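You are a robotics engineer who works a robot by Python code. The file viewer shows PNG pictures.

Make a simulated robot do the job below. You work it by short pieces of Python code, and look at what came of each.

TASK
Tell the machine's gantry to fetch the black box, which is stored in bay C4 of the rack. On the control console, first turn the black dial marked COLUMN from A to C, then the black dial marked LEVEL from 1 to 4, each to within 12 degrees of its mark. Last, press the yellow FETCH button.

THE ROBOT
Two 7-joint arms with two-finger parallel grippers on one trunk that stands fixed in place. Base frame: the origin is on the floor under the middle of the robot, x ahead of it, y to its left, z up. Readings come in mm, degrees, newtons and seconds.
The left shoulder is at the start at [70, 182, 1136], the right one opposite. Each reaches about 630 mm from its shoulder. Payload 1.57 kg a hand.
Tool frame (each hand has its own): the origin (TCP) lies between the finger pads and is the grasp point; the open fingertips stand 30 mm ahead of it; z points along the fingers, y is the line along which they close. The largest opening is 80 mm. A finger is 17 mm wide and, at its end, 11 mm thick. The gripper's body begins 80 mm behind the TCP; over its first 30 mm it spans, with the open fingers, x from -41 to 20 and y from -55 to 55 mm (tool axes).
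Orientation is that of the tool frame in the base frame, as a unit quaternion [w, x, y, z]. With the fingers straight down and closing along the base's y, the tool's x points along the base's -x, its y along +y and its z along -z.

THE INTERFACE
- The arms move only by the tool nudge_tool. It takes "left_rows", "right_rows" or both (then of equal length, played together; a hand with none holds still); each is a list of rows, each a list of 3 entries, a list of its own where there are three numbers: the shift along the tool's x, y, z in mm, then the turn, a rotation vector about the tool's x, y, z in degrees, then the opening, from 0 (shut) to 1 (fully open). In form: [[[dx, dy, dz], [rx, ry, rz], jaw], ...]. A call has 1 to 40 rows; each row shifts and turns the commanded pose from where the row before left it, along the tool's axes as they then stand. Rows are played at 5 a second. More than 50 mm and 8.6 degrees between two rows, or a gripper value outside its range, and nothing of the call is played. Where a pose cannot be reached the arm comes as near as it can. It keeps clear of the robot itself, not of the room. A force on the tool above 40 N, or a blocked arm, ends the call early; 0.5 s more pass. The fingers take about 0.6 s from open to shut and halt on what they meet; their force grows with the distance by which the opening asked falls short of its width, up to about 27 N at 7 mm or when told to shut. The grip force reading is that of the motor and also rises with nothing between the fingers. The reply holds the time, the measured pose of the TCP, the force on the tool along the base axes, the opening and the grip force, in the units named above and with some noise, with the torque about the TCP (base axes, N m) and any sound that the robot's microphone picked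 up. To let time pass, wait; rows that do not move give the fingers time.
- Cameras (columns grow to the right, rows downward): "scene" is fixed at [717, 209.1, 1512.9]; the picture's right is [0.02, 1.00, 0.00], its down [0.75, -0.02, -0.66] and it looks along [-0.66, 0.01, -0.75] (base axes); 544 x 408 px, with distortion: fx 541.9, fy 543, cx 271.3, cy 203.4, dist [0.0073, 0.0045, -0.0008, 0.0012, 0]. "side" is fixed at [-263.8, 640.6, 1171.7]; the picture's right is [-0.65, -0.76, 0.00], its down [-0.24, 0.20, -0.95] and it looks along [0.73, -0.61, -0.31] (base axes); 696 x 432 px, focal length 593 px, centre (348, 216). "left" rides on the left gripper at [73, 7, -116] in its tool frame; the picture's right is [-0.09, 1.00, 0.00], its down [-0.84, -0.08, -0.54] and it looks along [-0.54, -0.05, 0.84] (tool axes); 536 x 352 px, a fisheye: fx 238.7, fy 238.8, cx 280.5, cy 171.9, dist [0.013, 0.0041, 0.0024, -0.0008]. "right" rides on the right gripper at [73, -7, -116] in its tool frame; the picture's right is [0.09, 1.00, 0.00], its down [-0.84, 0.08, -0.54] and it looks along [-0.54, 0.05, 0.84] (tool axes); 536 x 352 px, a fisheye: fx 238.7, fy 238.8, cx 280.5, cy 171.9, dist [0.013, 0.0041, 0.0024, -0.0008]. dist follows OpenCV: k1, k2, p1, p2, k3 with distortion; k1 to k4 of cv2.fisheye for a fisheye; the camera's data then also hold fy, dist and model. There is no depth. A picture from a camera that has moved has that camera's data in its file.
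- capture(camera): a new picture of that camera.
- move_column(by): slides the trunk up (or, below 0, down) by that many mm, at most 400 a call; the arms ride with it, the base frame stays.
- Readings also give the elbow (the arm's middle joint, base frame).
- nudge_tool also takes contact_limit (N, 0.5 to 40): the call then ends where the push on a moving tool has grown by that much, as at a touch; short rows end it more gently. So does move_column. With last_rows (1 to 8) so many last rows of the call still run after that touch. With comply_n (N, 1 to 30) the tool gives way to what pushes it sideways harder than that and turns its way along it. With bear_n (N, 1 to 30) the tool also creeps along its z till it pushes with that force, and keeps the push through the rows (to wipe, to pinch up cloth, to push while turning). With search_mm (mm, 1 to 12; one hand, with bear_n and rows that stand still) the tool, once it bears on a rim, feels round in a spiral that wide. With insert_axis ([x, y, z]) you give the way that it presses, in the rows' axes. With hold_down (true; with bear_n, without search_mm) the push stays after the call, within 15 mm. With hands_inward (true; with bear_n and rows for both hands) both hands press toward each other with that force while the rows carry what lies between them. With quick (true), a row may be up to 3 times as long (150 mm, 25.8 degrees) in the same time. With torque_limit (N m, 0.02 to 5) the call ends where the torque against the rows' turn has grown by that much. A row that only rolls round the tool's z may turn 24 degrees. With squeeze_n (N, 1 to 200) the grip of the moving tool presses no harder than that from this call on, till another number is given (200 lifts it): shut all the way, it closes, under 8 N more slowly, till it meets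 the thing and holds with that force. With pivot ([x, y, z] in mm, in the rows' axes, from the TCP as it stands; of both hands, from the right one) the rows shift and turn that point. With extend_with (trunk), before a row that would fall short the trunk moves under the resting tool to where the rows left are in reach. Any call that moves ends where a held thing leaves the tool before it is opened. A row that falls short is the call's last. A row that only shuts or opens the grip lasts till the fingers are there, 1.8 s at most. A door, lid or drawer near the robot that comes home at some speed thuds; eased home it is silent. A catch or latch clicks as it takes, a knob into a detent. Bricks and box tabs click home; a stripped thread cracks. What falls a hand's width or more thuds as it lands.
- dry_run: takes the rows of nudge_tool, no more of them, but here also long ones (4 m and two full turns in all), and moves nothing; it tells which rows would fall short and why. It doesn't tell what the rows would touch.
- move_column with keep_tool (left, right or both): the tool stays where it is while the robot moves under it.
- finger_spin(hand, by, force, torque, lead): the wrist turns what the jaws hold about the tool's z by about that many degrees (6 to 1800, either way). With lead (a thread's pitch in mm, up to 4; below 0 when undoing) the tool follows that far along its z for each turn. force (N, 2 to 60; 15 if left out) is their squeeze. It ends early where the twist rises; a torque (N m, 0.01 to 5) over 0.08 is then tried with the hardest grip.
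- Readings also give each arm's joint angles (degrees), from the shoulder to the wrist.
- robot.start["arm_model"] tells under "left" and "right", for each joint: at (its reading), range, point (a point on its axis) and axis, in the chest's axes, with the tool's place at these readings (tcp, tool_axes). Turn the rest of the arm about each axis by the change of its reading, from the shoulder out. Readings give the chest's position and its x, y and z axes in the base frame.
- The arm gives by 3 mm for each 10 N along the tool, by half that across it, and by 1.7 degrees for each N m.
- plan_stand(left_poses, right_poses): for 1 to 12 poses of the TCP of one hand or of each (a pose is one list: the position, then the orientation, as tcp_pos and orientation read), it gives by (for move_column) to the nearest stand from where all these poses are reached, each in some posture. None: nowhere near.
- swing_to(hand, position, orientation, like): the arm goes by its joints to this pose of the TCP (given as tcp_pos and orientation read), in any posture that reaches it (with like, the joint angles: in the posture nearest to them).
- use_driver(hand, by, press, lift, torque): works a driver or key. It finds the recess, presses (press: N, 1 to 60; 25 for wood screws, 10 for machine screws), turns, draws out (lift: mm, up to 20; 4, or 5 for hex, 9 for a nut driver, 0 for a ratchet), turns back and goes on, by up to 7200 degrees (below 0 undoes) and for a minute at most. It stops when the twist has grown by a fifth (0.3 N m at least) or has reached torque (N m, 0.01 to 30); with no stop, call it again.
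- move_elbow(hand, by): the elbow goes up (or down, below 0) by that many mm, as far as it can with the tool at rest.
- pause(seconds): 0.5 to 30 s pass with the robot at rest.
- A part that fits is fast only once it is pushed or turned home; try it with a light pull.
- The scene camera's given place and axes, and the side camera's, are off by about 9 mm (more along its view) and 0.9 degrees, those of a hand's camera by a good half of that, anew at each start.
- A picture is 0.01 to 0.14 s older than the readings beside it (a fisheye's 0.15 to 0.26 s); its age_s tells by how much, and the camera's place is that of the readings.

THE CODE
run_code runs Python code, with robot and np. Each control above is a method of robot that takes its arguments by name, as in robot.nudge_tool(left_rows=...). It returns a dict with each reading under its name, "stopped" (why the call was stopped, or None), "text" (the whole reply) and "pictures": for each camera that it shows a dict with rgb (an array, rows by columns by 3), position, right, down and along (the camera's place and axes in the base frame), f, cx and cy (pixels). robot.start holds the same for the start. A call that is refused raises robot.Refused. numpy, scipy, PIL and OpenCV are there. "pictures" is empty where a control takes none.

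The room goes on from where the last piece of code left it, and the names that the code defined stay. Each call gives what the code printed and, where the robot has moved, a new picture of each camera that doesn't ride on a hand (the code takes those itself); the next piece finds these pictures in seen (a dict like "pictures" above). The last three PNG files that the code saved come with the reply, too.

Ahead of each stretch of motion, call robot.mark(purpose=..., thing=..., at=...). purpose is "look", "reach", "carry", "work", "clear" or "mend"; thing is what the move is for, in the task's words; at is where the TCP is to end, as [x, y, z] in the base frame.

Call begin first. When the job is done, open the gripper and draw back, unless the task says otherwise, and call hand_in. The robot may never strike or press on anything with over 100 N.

Request:
begin()

```text
The code runs in /workdir/runs/start0.
time_s: 0.0
left_tcp_pos: [232.2, 282.0, 1124.0]
left_orientation: [-0.001, -0.001, 1.0, 0.0]
left_ft_force: [0.1, 0.5, -0.1]
left_ft_torque: [-0.04, -0.02, -0.03]
left_opening: 79.8
left_finger_force: 0.0
left_joint angles: [17.8, 127.3, 13.6, 112.3, 137.0, -102.7, 26.4]
left_elbow: [49.8, 352.5, 1271.3]
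right_tcp_pos: [277.6, 29.1, 1093.7]
right_orientation: [-0.001, -0.001, 1.0, -0.001]
right_ft_force: [-0.8, 0.4, -0.8]
right_ft_torque: [-0.01, -0.01, 0.0]
right_opening: 80.0
right_finger_force: 0.0
right_joint angles: [114.4, 0.3, -72.1, 85.8, -65.7, 108.1, -86.6]
right_elbow: [267.9, -162.3, 1232.6]
trunk travel left (down, up): [-774.0, 166.0]
chest position: [3.1, 3.1, 1136.9]
chest axes: [[1.0, 0.0, -0.0016], [0.0, 1.0, -0.0017], [0.0016, 0.0017, 1.0]]
at 0 s; pictures: scene, side
```

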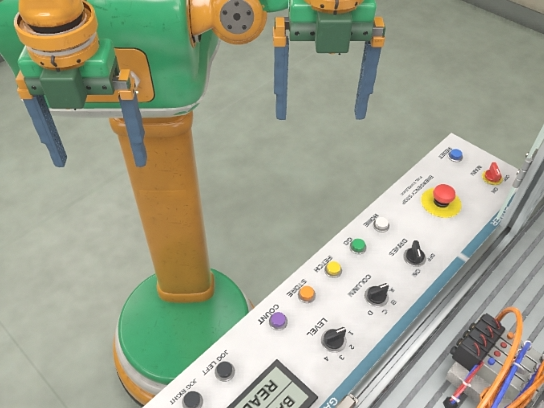

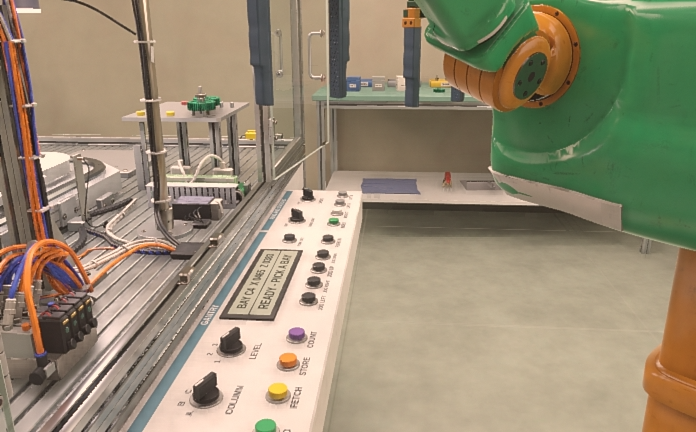

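```python
from PIL import Image
import cv2
S=robot.start
print(S.keys())
for k,v in S['pictures'].items():
    print(k,{a:b for a,b in v.items() if a!='rgb'})
print(S['arm_model'])
def crop(p,box,s,name):
    im=Image.fromarray(np.asarray(p['rgb']).astype(np.uint8)).crop(box)
    im=im.resize((im.width*s,im.height*s),Image.BICUBIC); im.save(name)
crop(S['pictures']['scene'],(280,200,460,380),6,'a.png')
crop(S['pictures']['side'],(160,300,340,432),6,'b.png')
L0=robot.capture(camera='left'); R0=robot.capture(camera='right')
print(L0['text'])
im=np.vstack([L0['pictures']['left']['rgb'],R0['pictures']['right']['rgb']])
Image.fromarray(im).resize((1072,1408),Image.BICUBIC).save('c.png')
```

```text
dict_keys(['stopped', 'text', 'time_s', 'left_tcp_pos', 'left_orientation', 'left_ft_force', 'left_ft_torque', 'left_opening', 'left_finger_force', 'left_joint angles', 'left_elbow', 'right_tcp_pos', 'right_orientation', 'right_ft_force', 'right_ft_torque', 'right_opening', 'right_finger_force', 'right_joint angles', 'right_elbow', 'trunk travel left (down, up)', 'chest position', 'chest axes', 'pictures', 'arm_model'])
scene {'position': array([ 717. ,  209.1, 1512.9]), 'right': array([0.0201, 0.9998, 0.    ]), 'down': array([ 0.7547, -0.0152, -0.6559]), 'along': array([-0.6558,  0.0132, -0.7548]), 'f': 541.9, 'cx': 271.3, 'cy': 203.4, 'fy': 543.0, 'dist': array([ 0.0073,  0.0045, -0.0008,  0.0012,  0.    ]), 'model': 'radial', 'age_s': 0.111}
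right {'position': array([ 205.1,   22.3, 1210.3]), 'right': array([-0.0926,  0.9957, -0.0028]), 'down': array([0.8376, 0.0794, 0.5404]), 'along': array([ 0.5383,  0.0477, -0.8414]), 'f': 238.7, 'cx': 280.5, 'cy': 171.9, 'fy': 238.8, 'dist': array([ 0.013 ,  0.0041,  0.0024, -0.0008]), 'model': 'fisheye', 'age_s': 0.233}
left {'position': array([ 158.7,  288.1, 1239.8]), 'right': array([ 0.0915,  0.9958, -0.0012]), 'down': array([ 0.8372, -0.0764,  0.5415]), 'along': array([ 0.5391, -0.0506, -0.8407]), 'f': 238.7, 'cx': 280.5, 'cy': 171.9, 'fy': 238.8, 'dist': array([ 0.013 ,  0.0041,  0.0024, -0.0008]), 'model': 'fisheye', 'age_s': 0.187}
side {'position': array([-263.8,  640.6, 1171.7]), 'right': array([-0.6467, -0.7627,  0.    ]), 'down': array([-0.2362,  0.2003, -0.9509]), 'along': array([ 0.7252, -0.6149, -0.3096]), 'f': 593.3, 'cx': 348.0, 'cy': 216.0, 'age_s': 0.084}
{'left': {'at': [17.8, 127.35, 13.59, 112.26, 137.0, -102.67, 26.44], 'range': [[-66.0, 170.0], [-23.0, 147.0], [-147.0, 147.0], [2.0, 144.0], [-164.0, 164.0], [-115.0, 115.0], [-172.0, 172.0]], 'point': [[68.1, 127.9, 0.1], [68.1, 180.1, 0.2], [55.9, 232.1, 38.1], [46.8, 350.3, 137.3], [106.7, 337.6, 167.6], [226.4, 278.2, 198.0], [226.7, 278.3, 143.0]], 'axis': [[0.0, -1.0, -0.0017], [0.9516, -0.0005, 0.3073], [0.1864, -0.794, -0.5786], [0.4611, 0.5908, -0.6621], [-0.8735, 0.4334, -0.2216], [-0.4437, -0.8962, -0.004], [-0.0039, -0.0026, 1.0]], 'slides': [False, False, False, False, False, False, False], 'tcp': [227.3, 278.7, -12.0], 'tool_axes': [[-1.0, -0.0018, -0.0039], [-0.0018, 1.0, 0.0026], [0.0039, 0.0026, -1.0]]}, 'right': {'at': [114.41, 0.29, -72.12, 85.83, -65.7, 108.08, -86.65], 'range': [[-66.0, 170.0], [-23.0, 147.0], [-147.0, 147.0], [2.0, 144.0], [-164.0, 164.0], [-115.0, 115.0], [-172.0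, 172.0]], 'point': [[68.1, -131.7, -0.3], [68.1, -184.0, -0.4], [127.8, -184.3, 26.8], [264.1, -163.9, 96.5], [281.0, -104.4, 125.5], [273.3, 25.6, 168.3], [273.4, 25.7, 113.3]], 'axis': [[0.0, -1.0, -0.0017], [0.4147, 0.0015, -0.9099], [0.9099, -0.0058, 0.4147], [-0.3961, -0.3085, 0.8648], [-0.0563, 0.9483, 0.3124], [-0.9983, -0.0586, -0.0023], [0.0021, 0.0024, -1.0]], 'slides': [False, False, False, False, False, False, False], 'tcp': [273.7, 26.1, -41.7], 'tool_axes': [[-1.0, -0.0001, -0.0021], [-0.0001, 1.0, 0.0024], [0.0021, 0.0024, -1.0]]}}
taken
at 0 s; pictures: a.png, b.png, c.png
```

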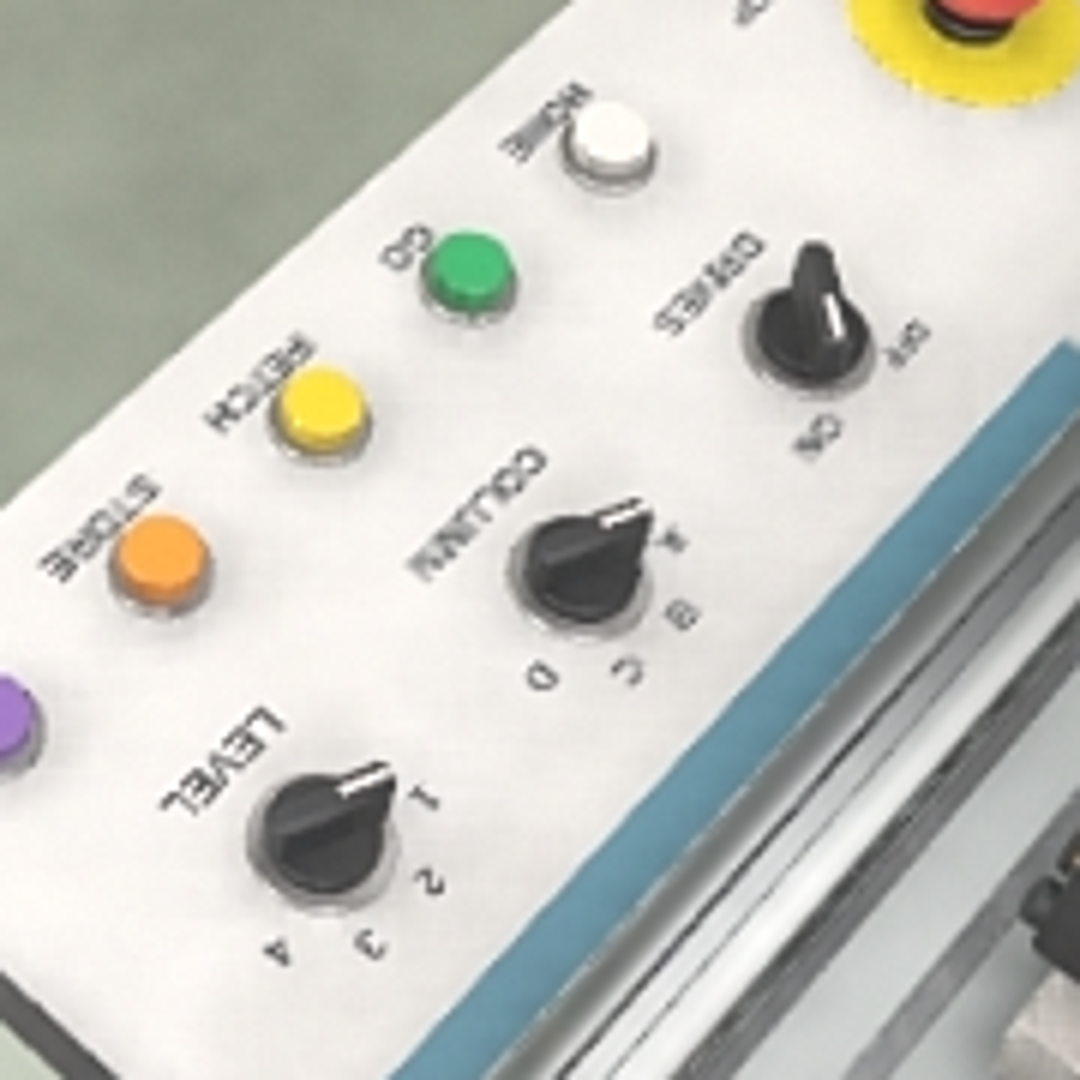

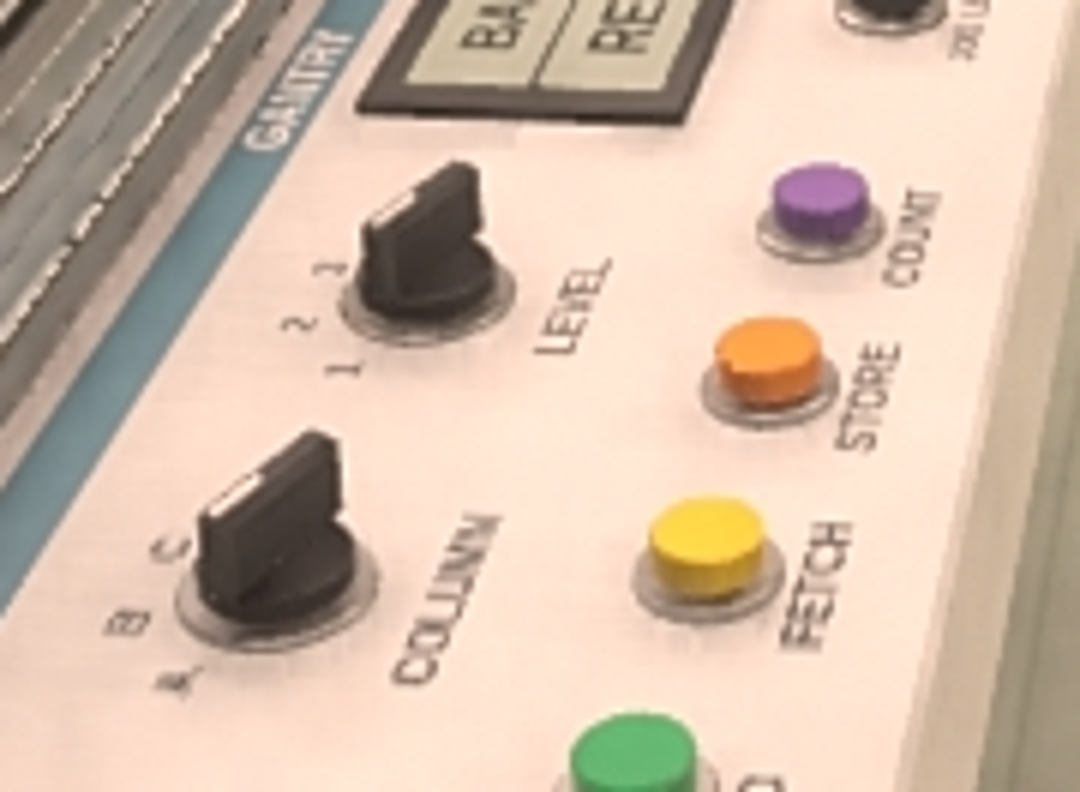

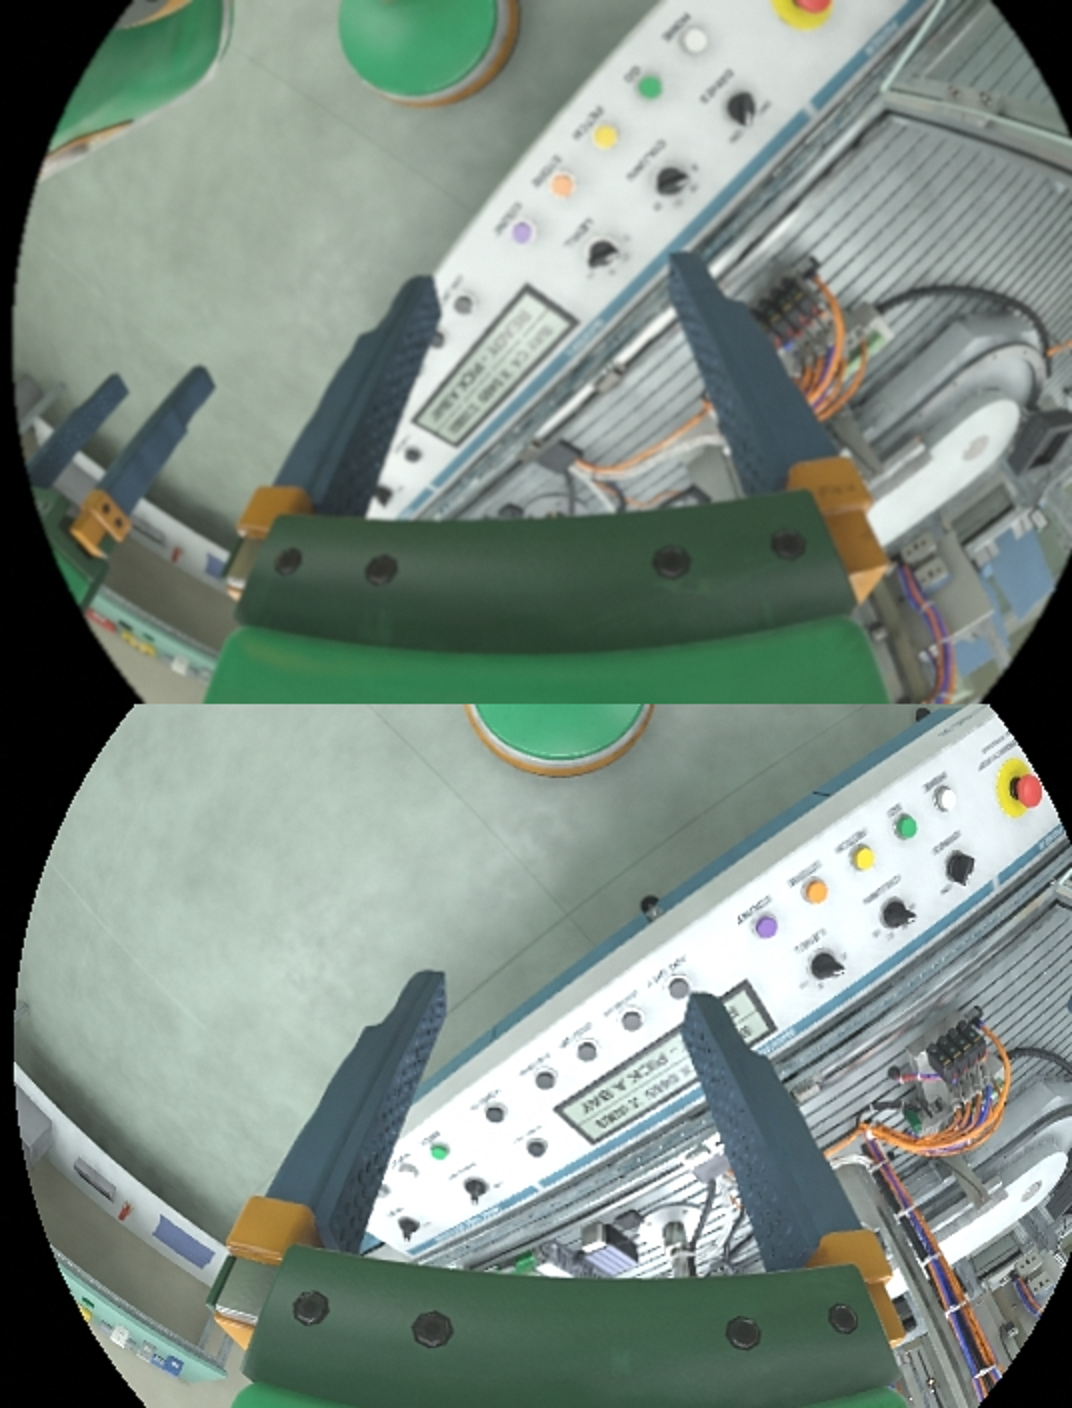

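```python
from scipy.spatial.transform import Rotation as Rot
from scipy.optimize import least_squares
def Rcam(p): 
    R=np.array([p['right'],p['down'],p['along']],float)
    u,s,vt=np.linalg.svd(R); return u@vt
def proj(p,X,d=None):
    X=np.atleast_2d(X).astype(float)
    R=Rcam(p); c=np.array(p['position'],float)
    Y=(X-c)@R.T
    if d is not None:
        Y=(Y-d[:3])@Rot.from_rotvec(np.radians(d[3:6])).as_matrix()
    f=p['f']; fy=p.get('fy',f); m=p.get('model')
    if m=='fisheye':
        r=np.hypot(Y[:,0],Y[:,1]); th=np.arctan2(r,Y[:,2]); k=p['dist']
        td=th*(1+k[0]*th**2+k[1]*th**4+k[2]*th**6+k[3]*th**8)
        x=Y[:,0]/r*td; y=Y[:,1]/r*td
    else:
        x=Y[:,0]/Y[:,2]; y=Y[:,1]/Y[:,2]
        if m=='radial':
            k1,k2,p1,p2,k3=p['dist']; r2=x*x+y*y; g=1+k1*r2+k2*r2**2+k3*r2**3
            x,y=x*g+2*p1*x*y+p2*(r2+2*x*x), y*g+p1*(r2+2*y*y)+2*p2*x*y
    return np.c_[f*x+p['cx'],fy*y+p['cy']]
def avgcap(cam,n=6):
    ps=[robot.capture(camera=cam)['pictures'][cam] for i in range(n)]
    p=dict(ps[-1]); p['rgb']=np.mean([q['rgb'] for q in ps],0)
    for k in ['position','right','down','along']: p[k]=np.mean([q[k] for q in ps],0)
    return p
P0={c:avgcap(c) for c in ['scene','side','left','right']}
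crop(P0['left'],(240,0,420,150),6,'a.png')
crop(P0['right'],(360,20,536,160),6,'b.png')
crop(P0['side'],(0,0,696,432),2,'c.png')
for k,v in P0.items():
    print(k,{a:b for a,b in v.items() if a in('position','along','right')})
```

```text
scene {'position': array([ 717. ,  209.1, 1512.9]), 'right': array([0.0201, 0.9998, 0.    ]), 'along': array([-0.6558,  0.0132, -0.7548])}
side {'position': array([-263.8,  640.6, 1171.7]), 'right': array([-0.6467, -0.7627,  0.    ]), 'along': array([ 0.7252, -0.6149, -0.3096])}
left {'position': array([ 158.7,  288.1, 1239.8]), 'right': array([ 0.0915,  0.9958, -0.0012]), 'along': array([ 0.5391, -0.0506, -0.8407])}
right {'position': array([ 205.1,   22.3, 1210.3]), 'right': array([-0.0926,  0.9957, -0.0028]), 'along': array([ 0.5383,  0.0477, -0.8414])}
at 0 s; pictures: a.png, b.png, c.png
```

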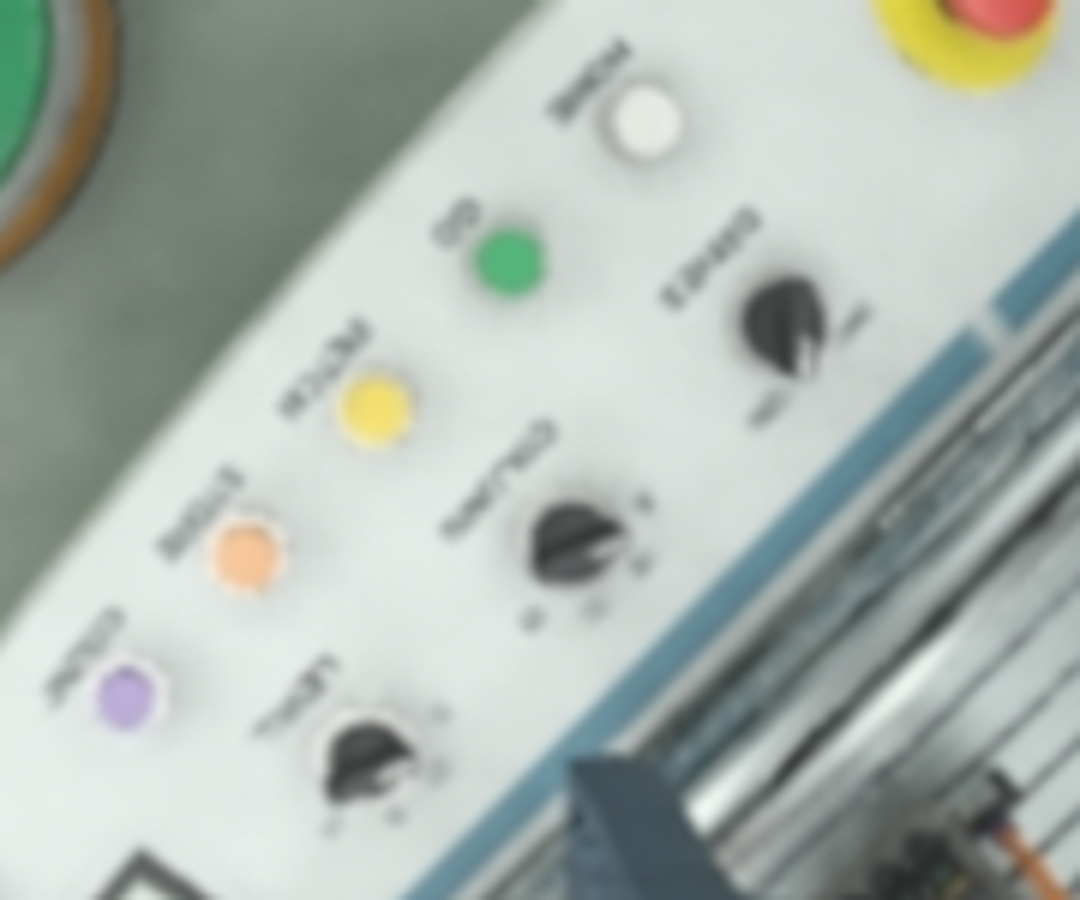

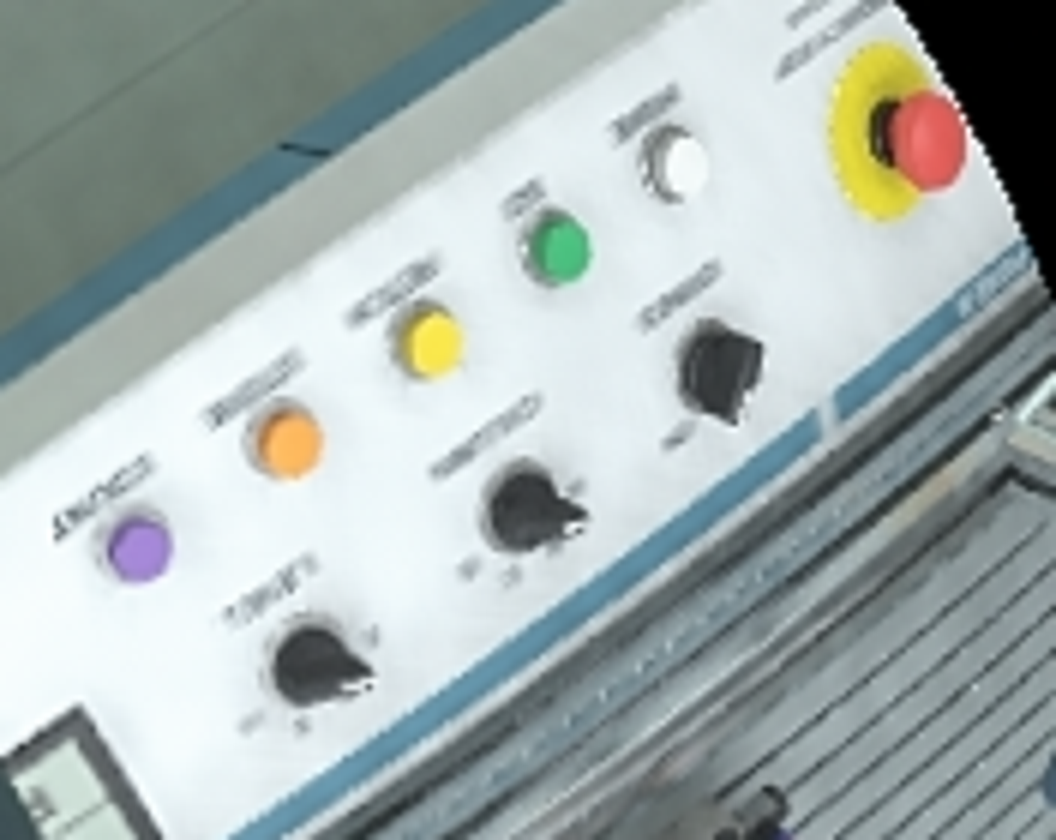

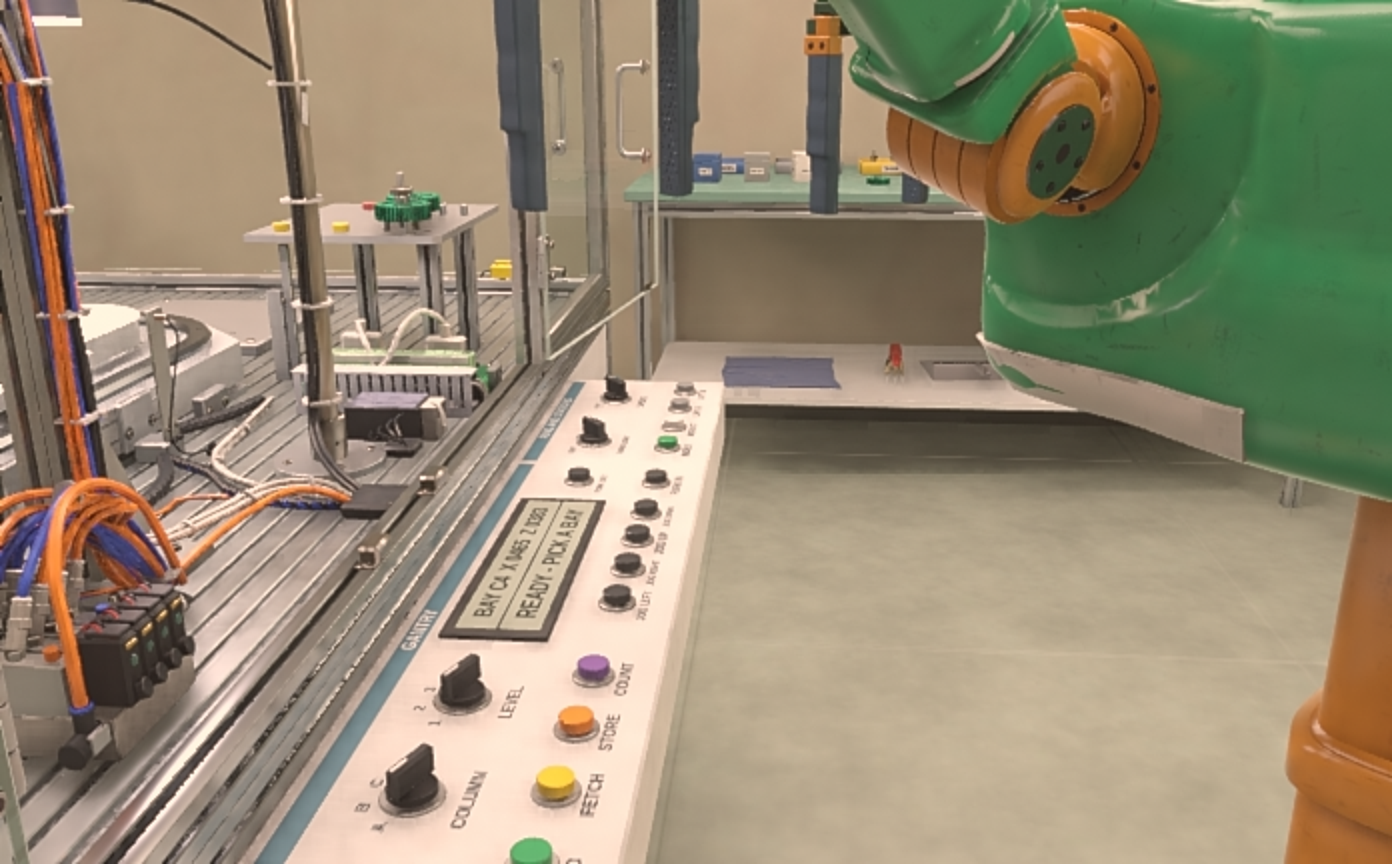

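```python
def cv(o,s,d): return {k:(o[0]+u/s-0.5,o[1]+v/s-0.5) for k,(u,v) in d.items()}
obs=[]
obs.append(('scene',P0['scene'],cv((280,200),6,dict(g=(470,265),y=(322,405),o=(162,553),w=(612,135),A=(672,541),B=(682,615),C=(628,671),D=(542,678),n1=(424,799),n2=(430,882),n3=(370,945),n4=(278,953),cm=(622,514),lm=(364,780),ON=(818,437),OFF=(908,344),tC=(478,514),tL=(222,762),tF=(260,385),tS=(102,530)))))
obs.append(('side',P0['side'],cv((160.5,300.5),6,dict(g=(634,745),y=(708,530),o=(769,343),p=(820,184),A=(178,682),B=(127,624),C=(170,549),n1=(343,370),n2=(298,324),n3=(330,268),cm=(233,494),lm=(392,208),dc=(684,122),tC=(447,600),tL=(573,306),tF=(817,585),tS=(868,396)))))
obs.append(('left',P0['left'],cv((240,0),6,dict(w=(647,122),g=(511,263),y=(377,411),o=(247,557),p=(126,698),A=(645,502),B=(641,567),C=(595,609),D=(532,620),n1=(440,713),n2=(437,771),n3=(396,816),n4=(332,827),dc=(140,848),ON=(765,412),OFF=(853,322),cm=(607,548),lm=(397,774),tC=(500,480),tL=(297,697),tF=(325,368),tS=(201,515)))))
obs.append(('right',P0['right'],cv((360,20),6,dict(w=(685,163),g=(563,248),y=(435,343),o=(292,444),p=(140,549),C=(511,577),D=(468,569),n3=(302,726),n4=(251,722),n1=(372,635),A=(576,489),dc=(80,704),ON=(677,436),tC=(487,436),tL=(272,592),tF=(395,292),tS=(254,391)))))
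def bundle(obs,verbose=True):
    names=sorted({k for _,_,d in obs for k in d if sum(k in e for _,_,e in obs)>1})
    cams=['scene','side','left','right']
    sig={'scene':(5,.5),'side':(5,.5),'left':(3,.3),'right':(3,.3)}
    def res(x):
        D=x[:24].reshape(4,6); X=dict(zip(names,x[24:].reshape(-1,3))); r=[]
        for c,p,d in obs:
            ks=[k for k in d if k in X]
            r+=list(((proj(p,[X[k] for k in ks],D[cams.index(c)])-np.array([d[k] for k in ks]))/0.4).ravel())
        for i,c in enumerate(cams): r+=list(D[i,:3]/sig[c][0])+list(D[i,3:]/sig[c][1])
        return np.array(r)
    x0=np.r_[np.zeros(24),np.tile([280,330,850.],len(names))]
    s=least_squares(res,x0,loss='soft_l1')
    D=dict(zip(cams,s.x[:24].reshape(4,6))); X=dict(zip(names,s.x[24:].reshape(-1,3)))
    if verbose:
        print('rms',np.sqrt(np.mean(s.fun**2)),np.abs(s.fun).max())
        for c in cams: print(c,D[c].round(2))
        for k in names: print(k,X[k].round(1))
    return D,X
np.set_printoptions(suppress=True,linewidth=150)
D,X=bundle(obs)
pl=np.array([X[k] for k in 'A B C D n1 n2 n3 n4 ON OFF tC tL tF tS'.split()])
c0=pl.mean(0); u,s,vt=np.linalg.svd(pl-c0); n=vt[2]*np.sign(vt[2,2]); print(c0,n,((pl-c0)@n).round(1),np.degrees(np.arccos(n[2])))
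for k in 'w g y o p cm lm'.split(): print(k,(X[k]-c0)@n)
e=X['p']-X['w']; print(e/np.linalg.norm(e),np.linalg.norm(e))
```

```text
rms 0.49304589347302696 1.7587223151679154
scene [ 6.81  4.14  1.19 -0.27 -0.09 -0.22]
side [2.98 2.14 2.68 0.06 0.04 0.22]
left [ 0.69  2.57 -5.21 -0.05  0.08  0.08]
right [-0.98 -1.58  0.59  0.14 -0.22  0.15]
A [263.8 415.2 766.8]
B [286.4 414.3 766.5]
C [302.5 397.7 766.7]
D [304.4 375.3 767.1]
OFF [200.6 491.5 765. ]
ON [232.2 459.5 766.8]
cm [272.8 396.8 793.6]
dc [379.3 229.3 768.9]
g [181.2 370.2 778.4]
lm [346.8 322.9 794.3]
n1 [337.4 341.6 766.7]
n2 [359.9 340.2 766.9]
n3 [376.2 323.9 767.1]
n4 [378.1 301.1 767.5]
o [272.5 278.8 778.2]
p [318.  232.8 779. ]
tC [254.4 365.4 766.3]
tF [212.7 310.2 766.6]
tL [327.2 291.9 767.5]
tS [258.6 264.6 766.9]
w [134.6 416.9 776.9]
y [226.7 324.8 777.7]
[292.47093984 363.73128742 766.74011283] [-0.00475093  0.00416035  0.99998006] [ 0.4  0.   0.1  0.3 -0.3 -0.3 -0.2  0.1  0.7 -0.7 -0.3  0.3  0.  -0.1] 0.3618280179852724
w 11.154144184292317
g 12.251074616046875
y 11.087015615476599
o 11.167929328132104
p 11.593169416940947
cm 27.135660409502655
lm 27.108032665002018
[ 0.70591853 -0.70824798  0.00798963] 259.90983259663665
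at 0 s; pictures: none, as the robot has not moved
```

```python
from PIL import ImageDraw
def rect(p,d,c,z,half=45,s=6,grid=True):
    N=int(2*half*s); a=(np.arange(N)+.5)/s-half
    gx,gy=np.meshgrid(a,-a)  # right=+x, up=+y
    W=np.c_[c[0]+gx.ravel(),c[1]+gy.ravel(),np.full(N*N,z)]
    uv=proj(p,W,d).astype(np.float32).reshape(N,N,2)
    im=cv2.remap(np.asarray(p['rgb'],np.float32),uv[...,0],uv[...,1],cv2.INTER_CUBIC)
    im=Image.fromarray(np.clip(im,0,255).astype(np.uint8))
    if grid:
        dr=ImageDraw.Draw(im)
        for i in range(-int(half//10)*10,int(half)+1,10):
            for j in range(-int(half//10)*10,int(half)+1,10):
                u=(i+half)*s; v=(j+half)*s; r=3 if i==j==0 else 1
                dr.ellipse((u-r,v-r,u+r,v+r),fill=(255,0,0))
    return np.array(im)
cC=np.array([274,385.5]); cL=np.array([347.7,311.5])
Image.fromarray(np.vstack([np.hstack([rect(P0[k],D[k],c,767) for k in ['scene','side','left']]) for c in (cC,cL)])).save('a.png')
Image.fromarray(np.vstack([np.hstack([rect(P0[k],D[k],c,794,30,9) for k in ['scene','side','left']]) for c in (cC,cL)])).save('b.png')
```

```text
at 0 s; pictures: a.png, b.png
```

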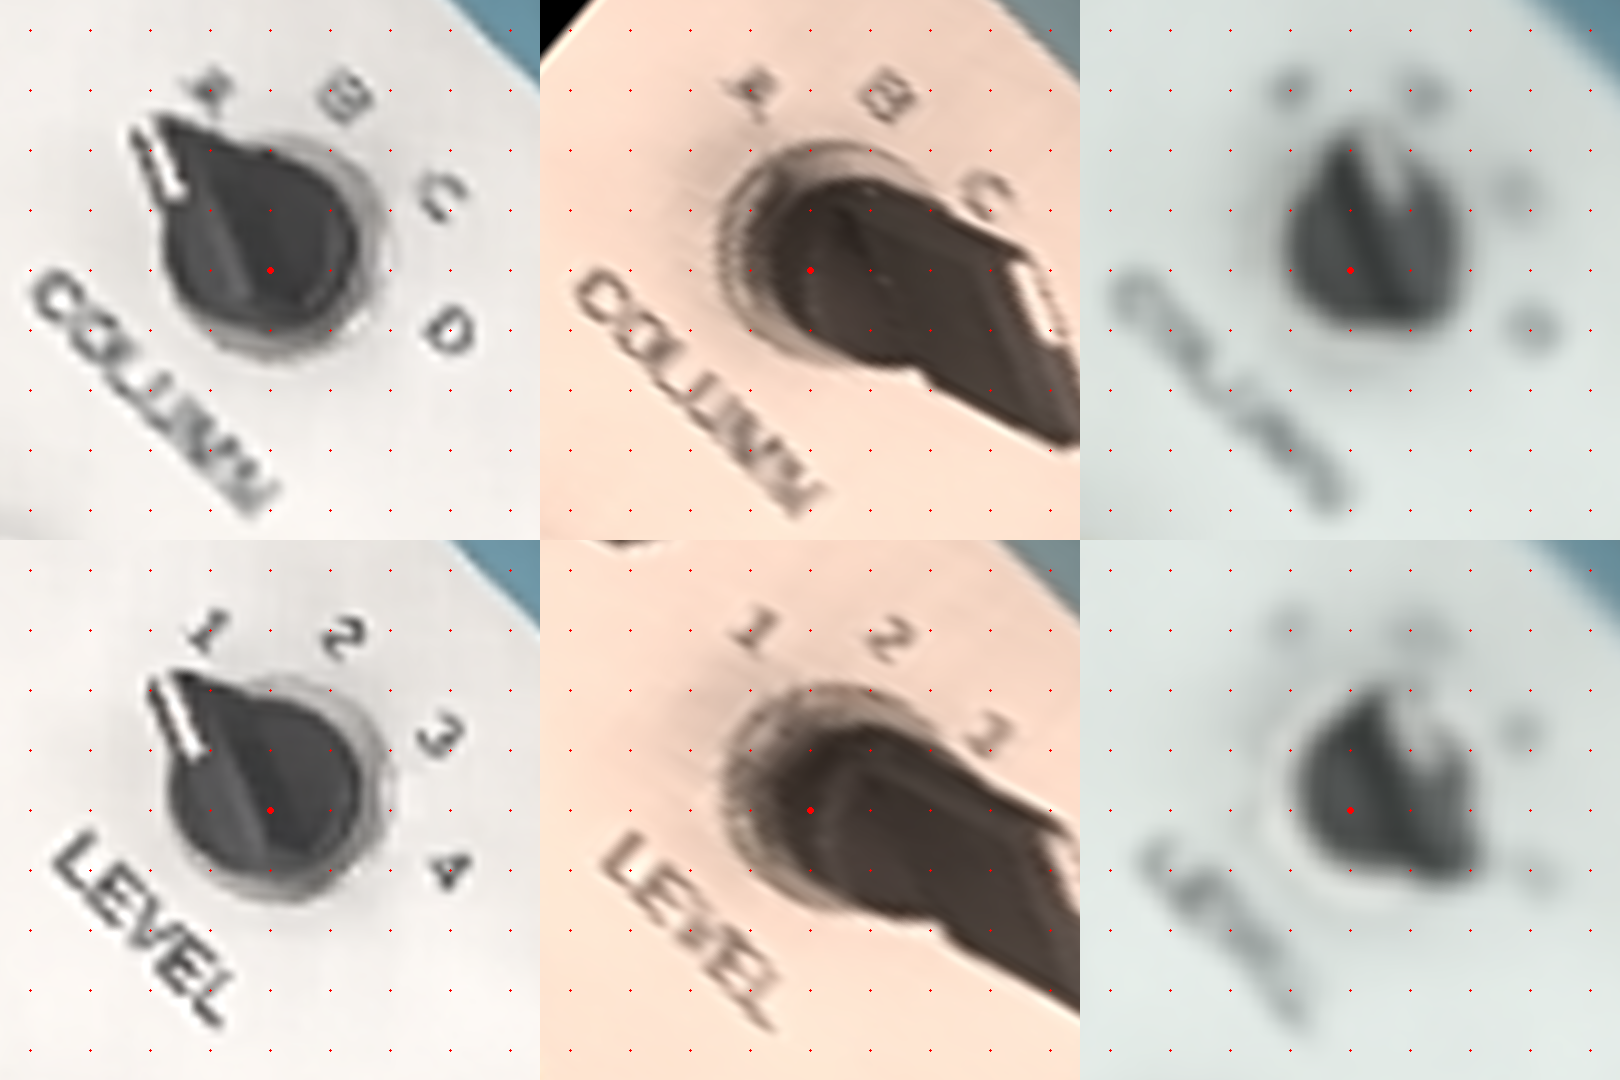

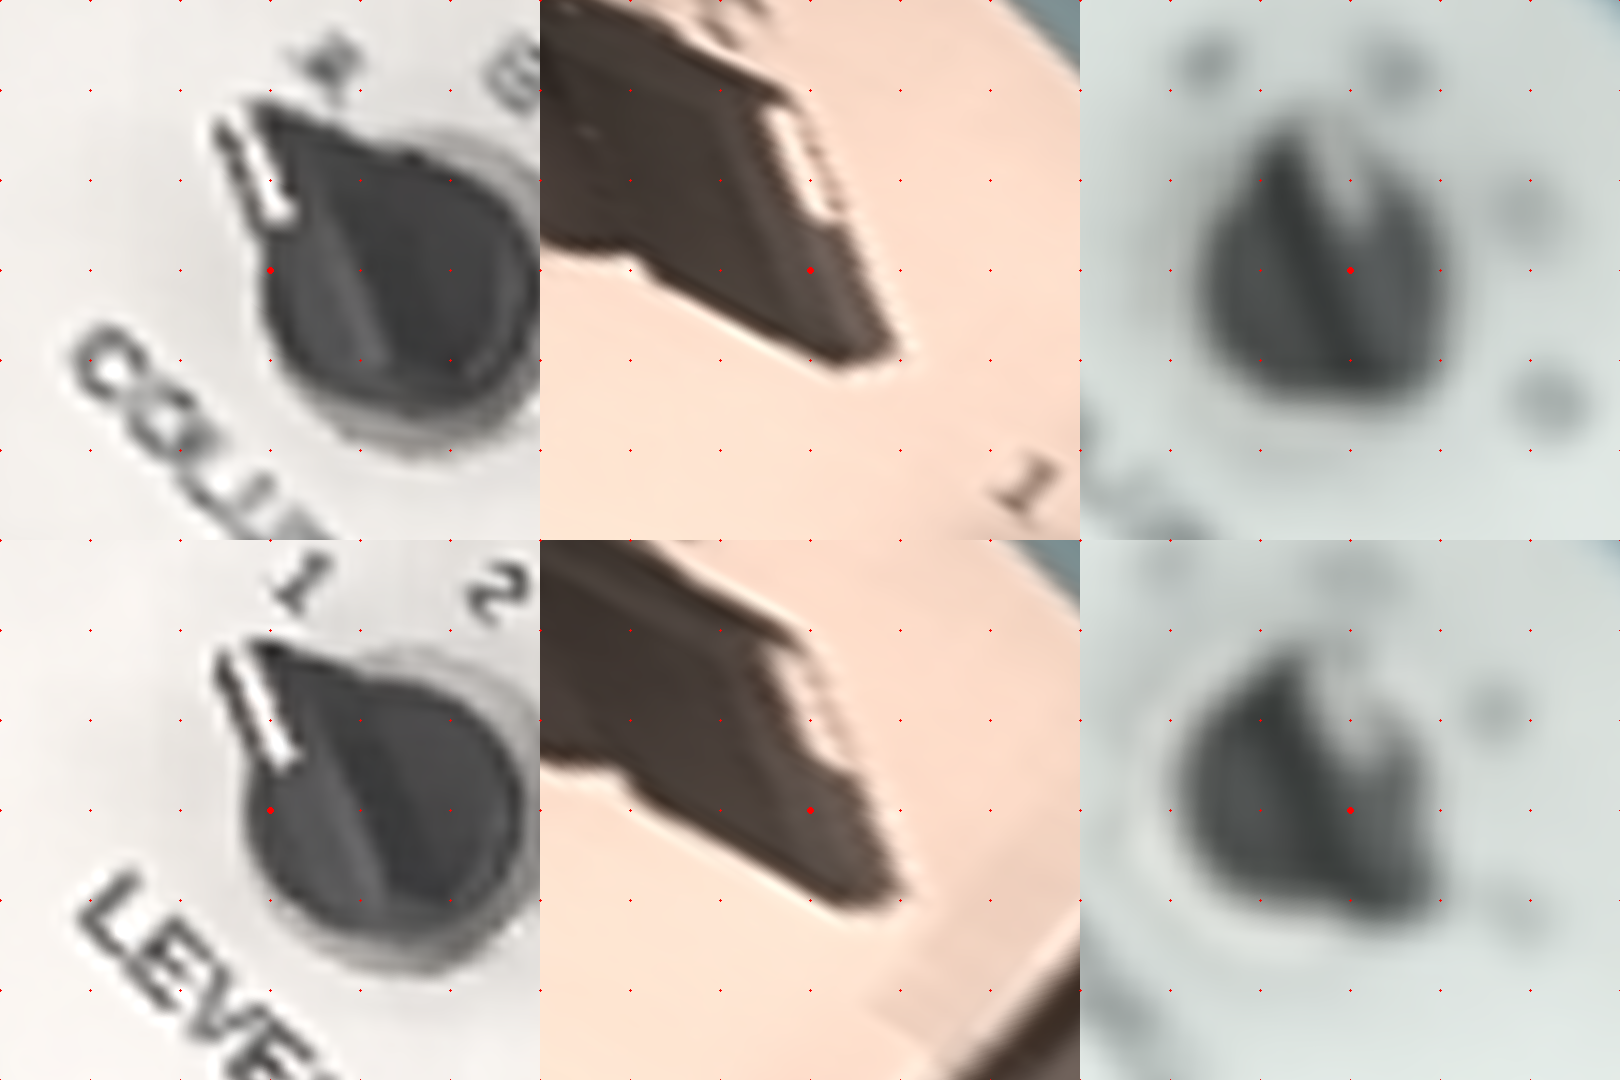

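```python
def q2R(q): return Rot.from_quat([q[1],q[2],q[3],q[0]])
def down(yaw):
    a=np.radians(yaw); x=np.array([np.cos(a),np.sin(a),0]); z=np.array([0,0,-1.]); return Rot.from_matrix(np.c_[x,np.cross(z,x),z])
def pose(r): return np.array(r['left_tcp_pos'],float),q2R(r['left_orientation'])
def yawof(R): m=R.as_matrix(); return np.degrees(np.arctan2(m[1,0],m[0,0]))%360
def rows_from(p,R,way):
    out=[]
    for q,Q,j in way:
        out.append([R.inv().apply(np.array(q,float)-p).tolist(),np.degrees((R.inv()*Q).as_rotvec()).tolist(),float(j)]); p,R=np.array(q,float),Q
    return out
p,R=pose(S)
C=np.array([276.3,389.2]); Lv=np.array([350,315.3]); F=X['y'][:2]
way=[([*C,870],down(292.5),.4),([*C,811],down(292.5),.4),([*C,811],down(202.5),.1),([*C,850],down(202.5),.4),([*Lv,850],down(292.5),.4),([*Lv,811],down(292.5),.4),([*Lv,811],down(157.5),.1),([*Lv,850],down(157.5),.4),([*F,840],down(157.5),0),([*F,800],down(157.5),0)]
d=robot.dry_run(left_rows=rows_from(p,R,way)); print(d)
```

```text
{'stopped': None, 'text': 'every row is in reach', 'every row is in reach': '', 'pictures': {}}
at 0 s; pictures: scene, side
```

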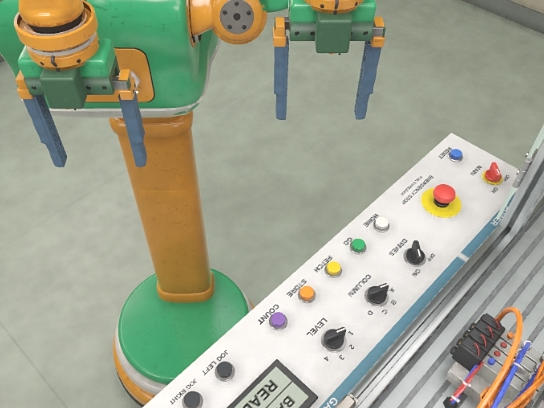

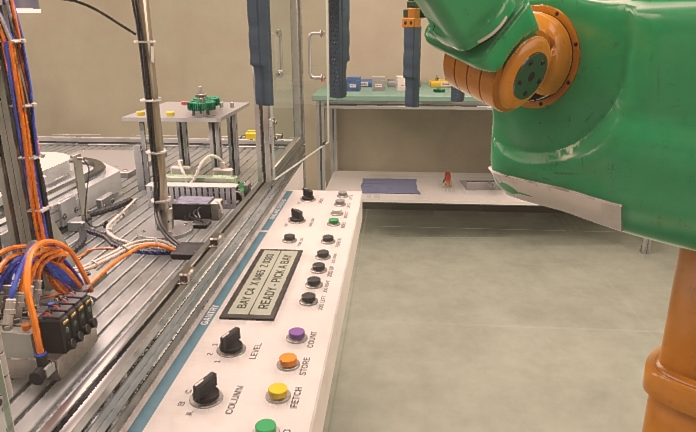

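```python
def prof(N,ramp=3):
    v=np.minimum(np.minimum(np.arange(1,N+1),np.arange(N,0,-1))/(ramp+1),1); return np.cumsum(v)/v.sum()
def brief(r):
    print('stopped',r['stopped']); print('\n'.join(l for l in r['text'].split('\n') if not l.startswith('right'))); print('yaw',yawof(pose(r)[1]).round(1),'z',pose(r)[1].as_matrix()[:,2].round(4))
T=np.array([*C,860.])
way=[]
for s in prof(18):
    sx=1-(1-s)**1.5
    way.append((np.r_[p[:2]+(T-p)[:2]*sx,p[2]+(T-p)[2]*s],down(180+112.5*s),1-.6*s))
rows=rows_from(p,R,way)
print(robot.dry_run(left_rows=rows)['text'])
robot.mark(purpose='reach',thing='black dial marked COLUMN',at=T.tolist())
r=robot.nudge_tool(left_rows=rows); brief(r)
cmd=(T.copy(),down(292.5))
P1={c:avgcap(c) for c in ['scene','side','left','right']}
crop(P1['left'],(0,0,536,352),3,'a.png')
```

```text
every row is in reach
stopped None
time_s: 4.5
left_tcp_pos: [276.1, 389.2, 860.3]
left_orientation: [-0.001, 0.831, -0.556, 0.002]
left_ft_force: [-0.7, -0.1, -0.1]
left_ft_torque: [-0.04, 0.03, 0.01]
left_opening: 32.4
left_finger_force: 0.0
left_joint angles: [-6.9, 101.3, -20.9, 103.4, 95.3, -60.2, 123.2]
left_elbow: [97.2, 400.5, 1167.4]
left joints allow a turn about the tool's z of: [290.0, -50.0]
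trunk travel left (down, up): [-774.0, 166.0]
chest position: [1.7, 2.5, 1134.8]
chest axes: [[1.0, 0.0, -0.0019], [0.0, 1.0, -0.0022], [0.0019, 0.0022, 1.0]]
yaw 292.4 z [ 0.0044 -0.0006 -1.    ]
at 4 s; pictures: scene, side, a.png
```

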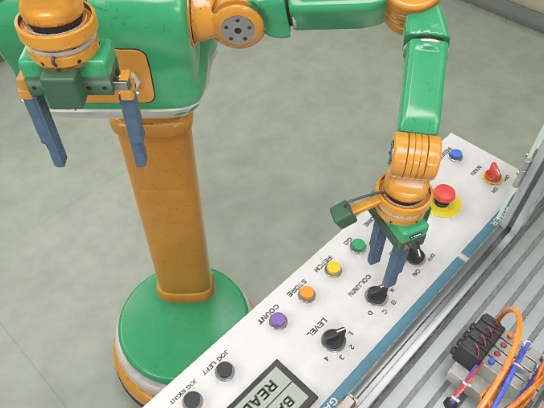

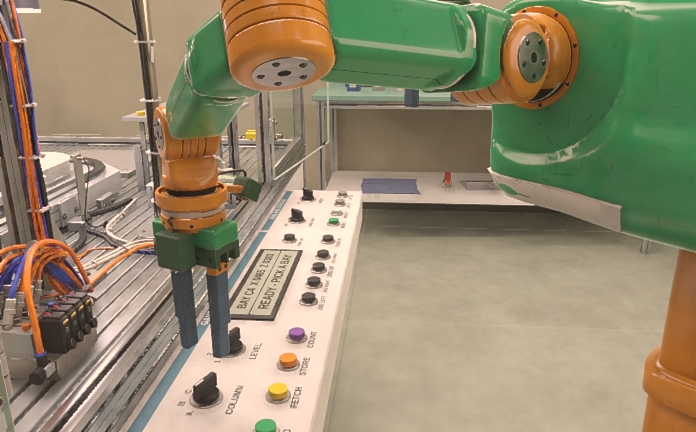

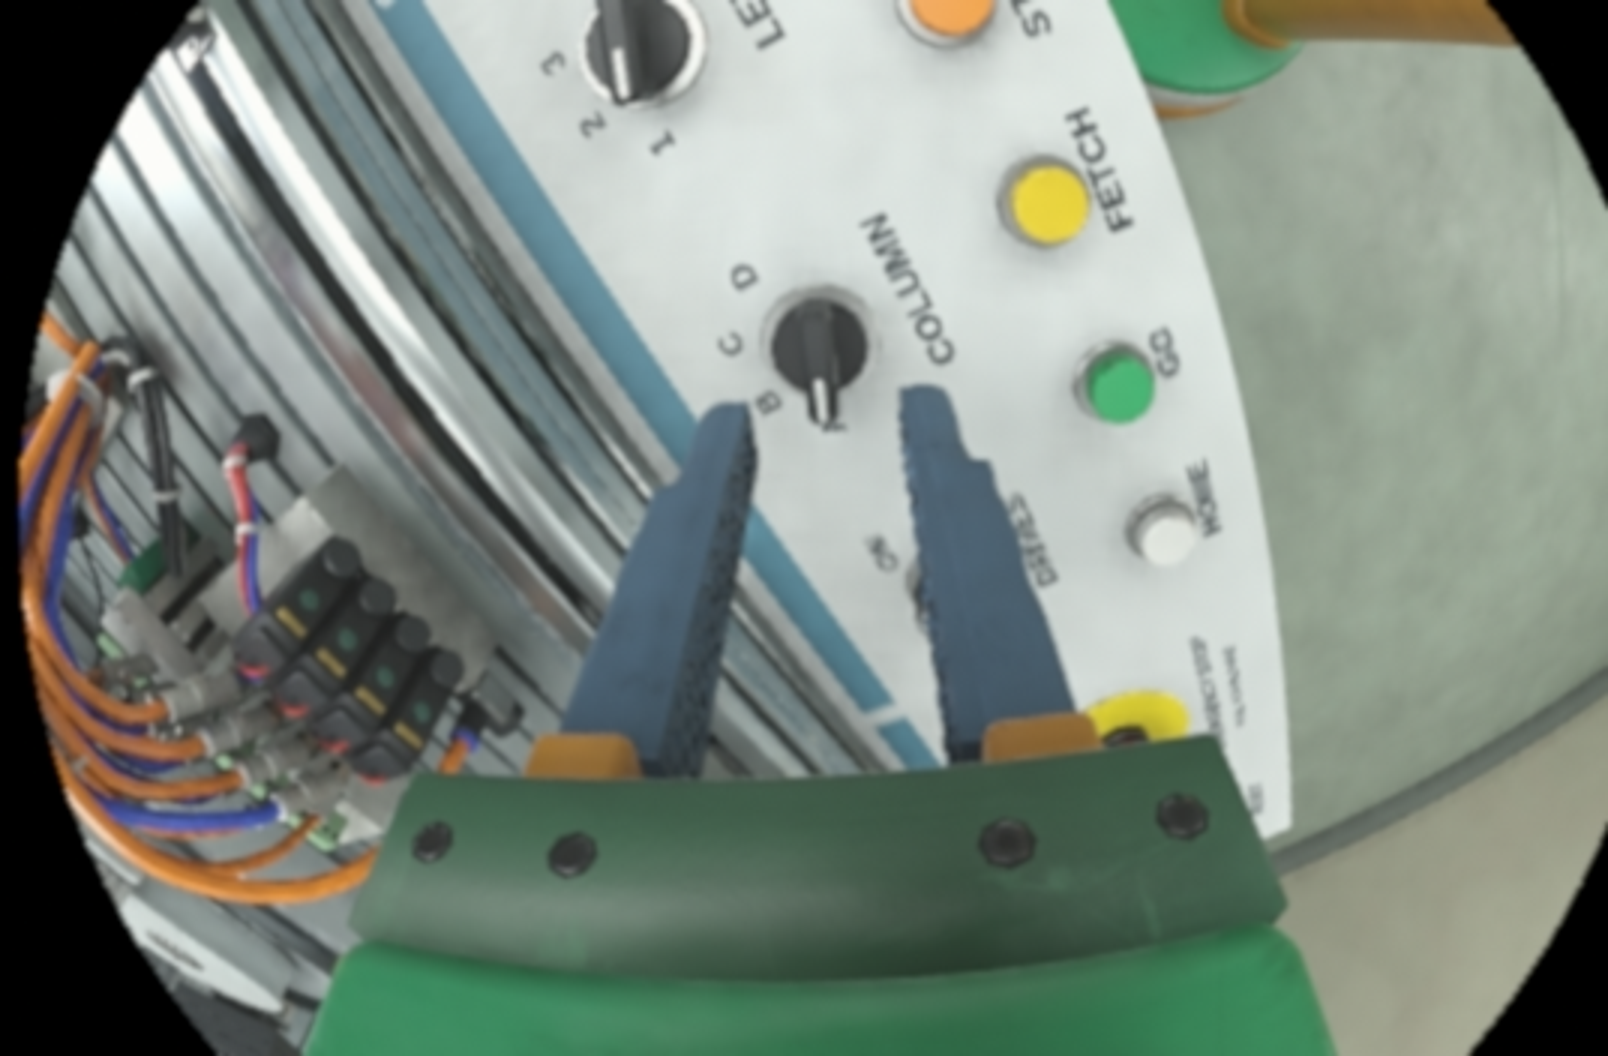

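```python
obs.append(('left',P1['left'],cv((0,0),3,dict(w=(1168,537),g=(1122,390),y=(1051,204),B=(768,402),C=(731,344),D=(744,276),n1=(662,143),n2=(593,125),n3=(553,64),ON=(882,553),cm=(821,400),lm=(620,72),tC=(908,290),tF=(1099,171)))))
D,X=bundle(obs)
def tips(r):
    p,R=pose(r); o=r['left_opening']/2
    return [p+R.apply(np.array([[x,s*y,30] for x,y in [(-8.5,o),(8.5,o),(8.5,o+11),(-8.5,o+11)]])) for s in(-1,1)]
def over(p,d,polys,half=30,s=9,c=None):
    if c is None: c=proj(p,np.vstack(polys),d).mean(0).round().astype(int)
    box=(c[0]-half,c[1]-half,c[0]+half,c[1]+half); print(box)
    im=Image.fromarray(np.asarray(p['rgb']).astype(np.uint8)).crop(box).resize((2*half*s,)*2,Image.BICUBIC); dr=ImageDraw.Draw(im)
    for Q in polys:
        uv=(proj(p,Q,d)+.5-box[:2])*s; dr.line([tuple(a) for a in np.vstack([uv,uv[:1]])],fill=(255,0,0))
    return np.array(im)
Image.fromarray(np.hstack([over(P1[k],D[k],tips(r),h,s) for k,h,s in [('scene',30,10),('side',30,10),('left',50,6)]])).save('a.png')
Image.fromarray(np.vstack([np.hstack([rect(P1['left'],D['left'],c,z) for z in (767,777,794)]) for c in (C,Lv)])).save('b.png')
```

```text
rms 0.510703665958239 1.5704096536763856
scene [ 6.99  5.76 -0.3  -0.36  0.   -0.42]
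side [ 1.69  1.5   3.9  -0.02 -0.08  0.43]
left [ 2.34  3.58 -3.51 -0.17  0.1   0.24]
right [-0.39 -0.29  1.91 -0.   -0.16  0.22]
A [266.9 417.2 766.8]
B [289.4 416.2 766.5]
C [305.7 399.7 766.7]
D [307.2 377.2 766.8]
OFF [204.  493.1 765.9]
ON [235.1 461.5 767.4]
cm [275.7 398.8 793.7]
dc [382.5 231.2 768.4]
g [184.3 372.1 778.1]
lm [350.  324.7 794.1]
n1 [340.8 343.6 766.6]
n2 [362.9 342.3 766.8]
n3 [379.4 326.1 767. ]
n4 [381.3 303.1 767.2]
o [275.6 280.8 777.7]
p [321.1 234.8 778.5]
tC [257.8 367.2 765.9]
tF [215.9 312.  766. ]
tL [330.3 293.9 767.1]
tS [261.7 266.6 766.3]
w [137.6 418.4 777. ]
y [229.7 326.7 777.3]
(np.int64(351), np.int64(243), np.int64(411), np.int64(303))
(np.int64(174), np.int64(320), np.int64(234), np.int64(380))
(np.int64(225), np.int64(91), np.int64(325), np.int64(191))
at 4 s; pictures: a.png, b.png
```

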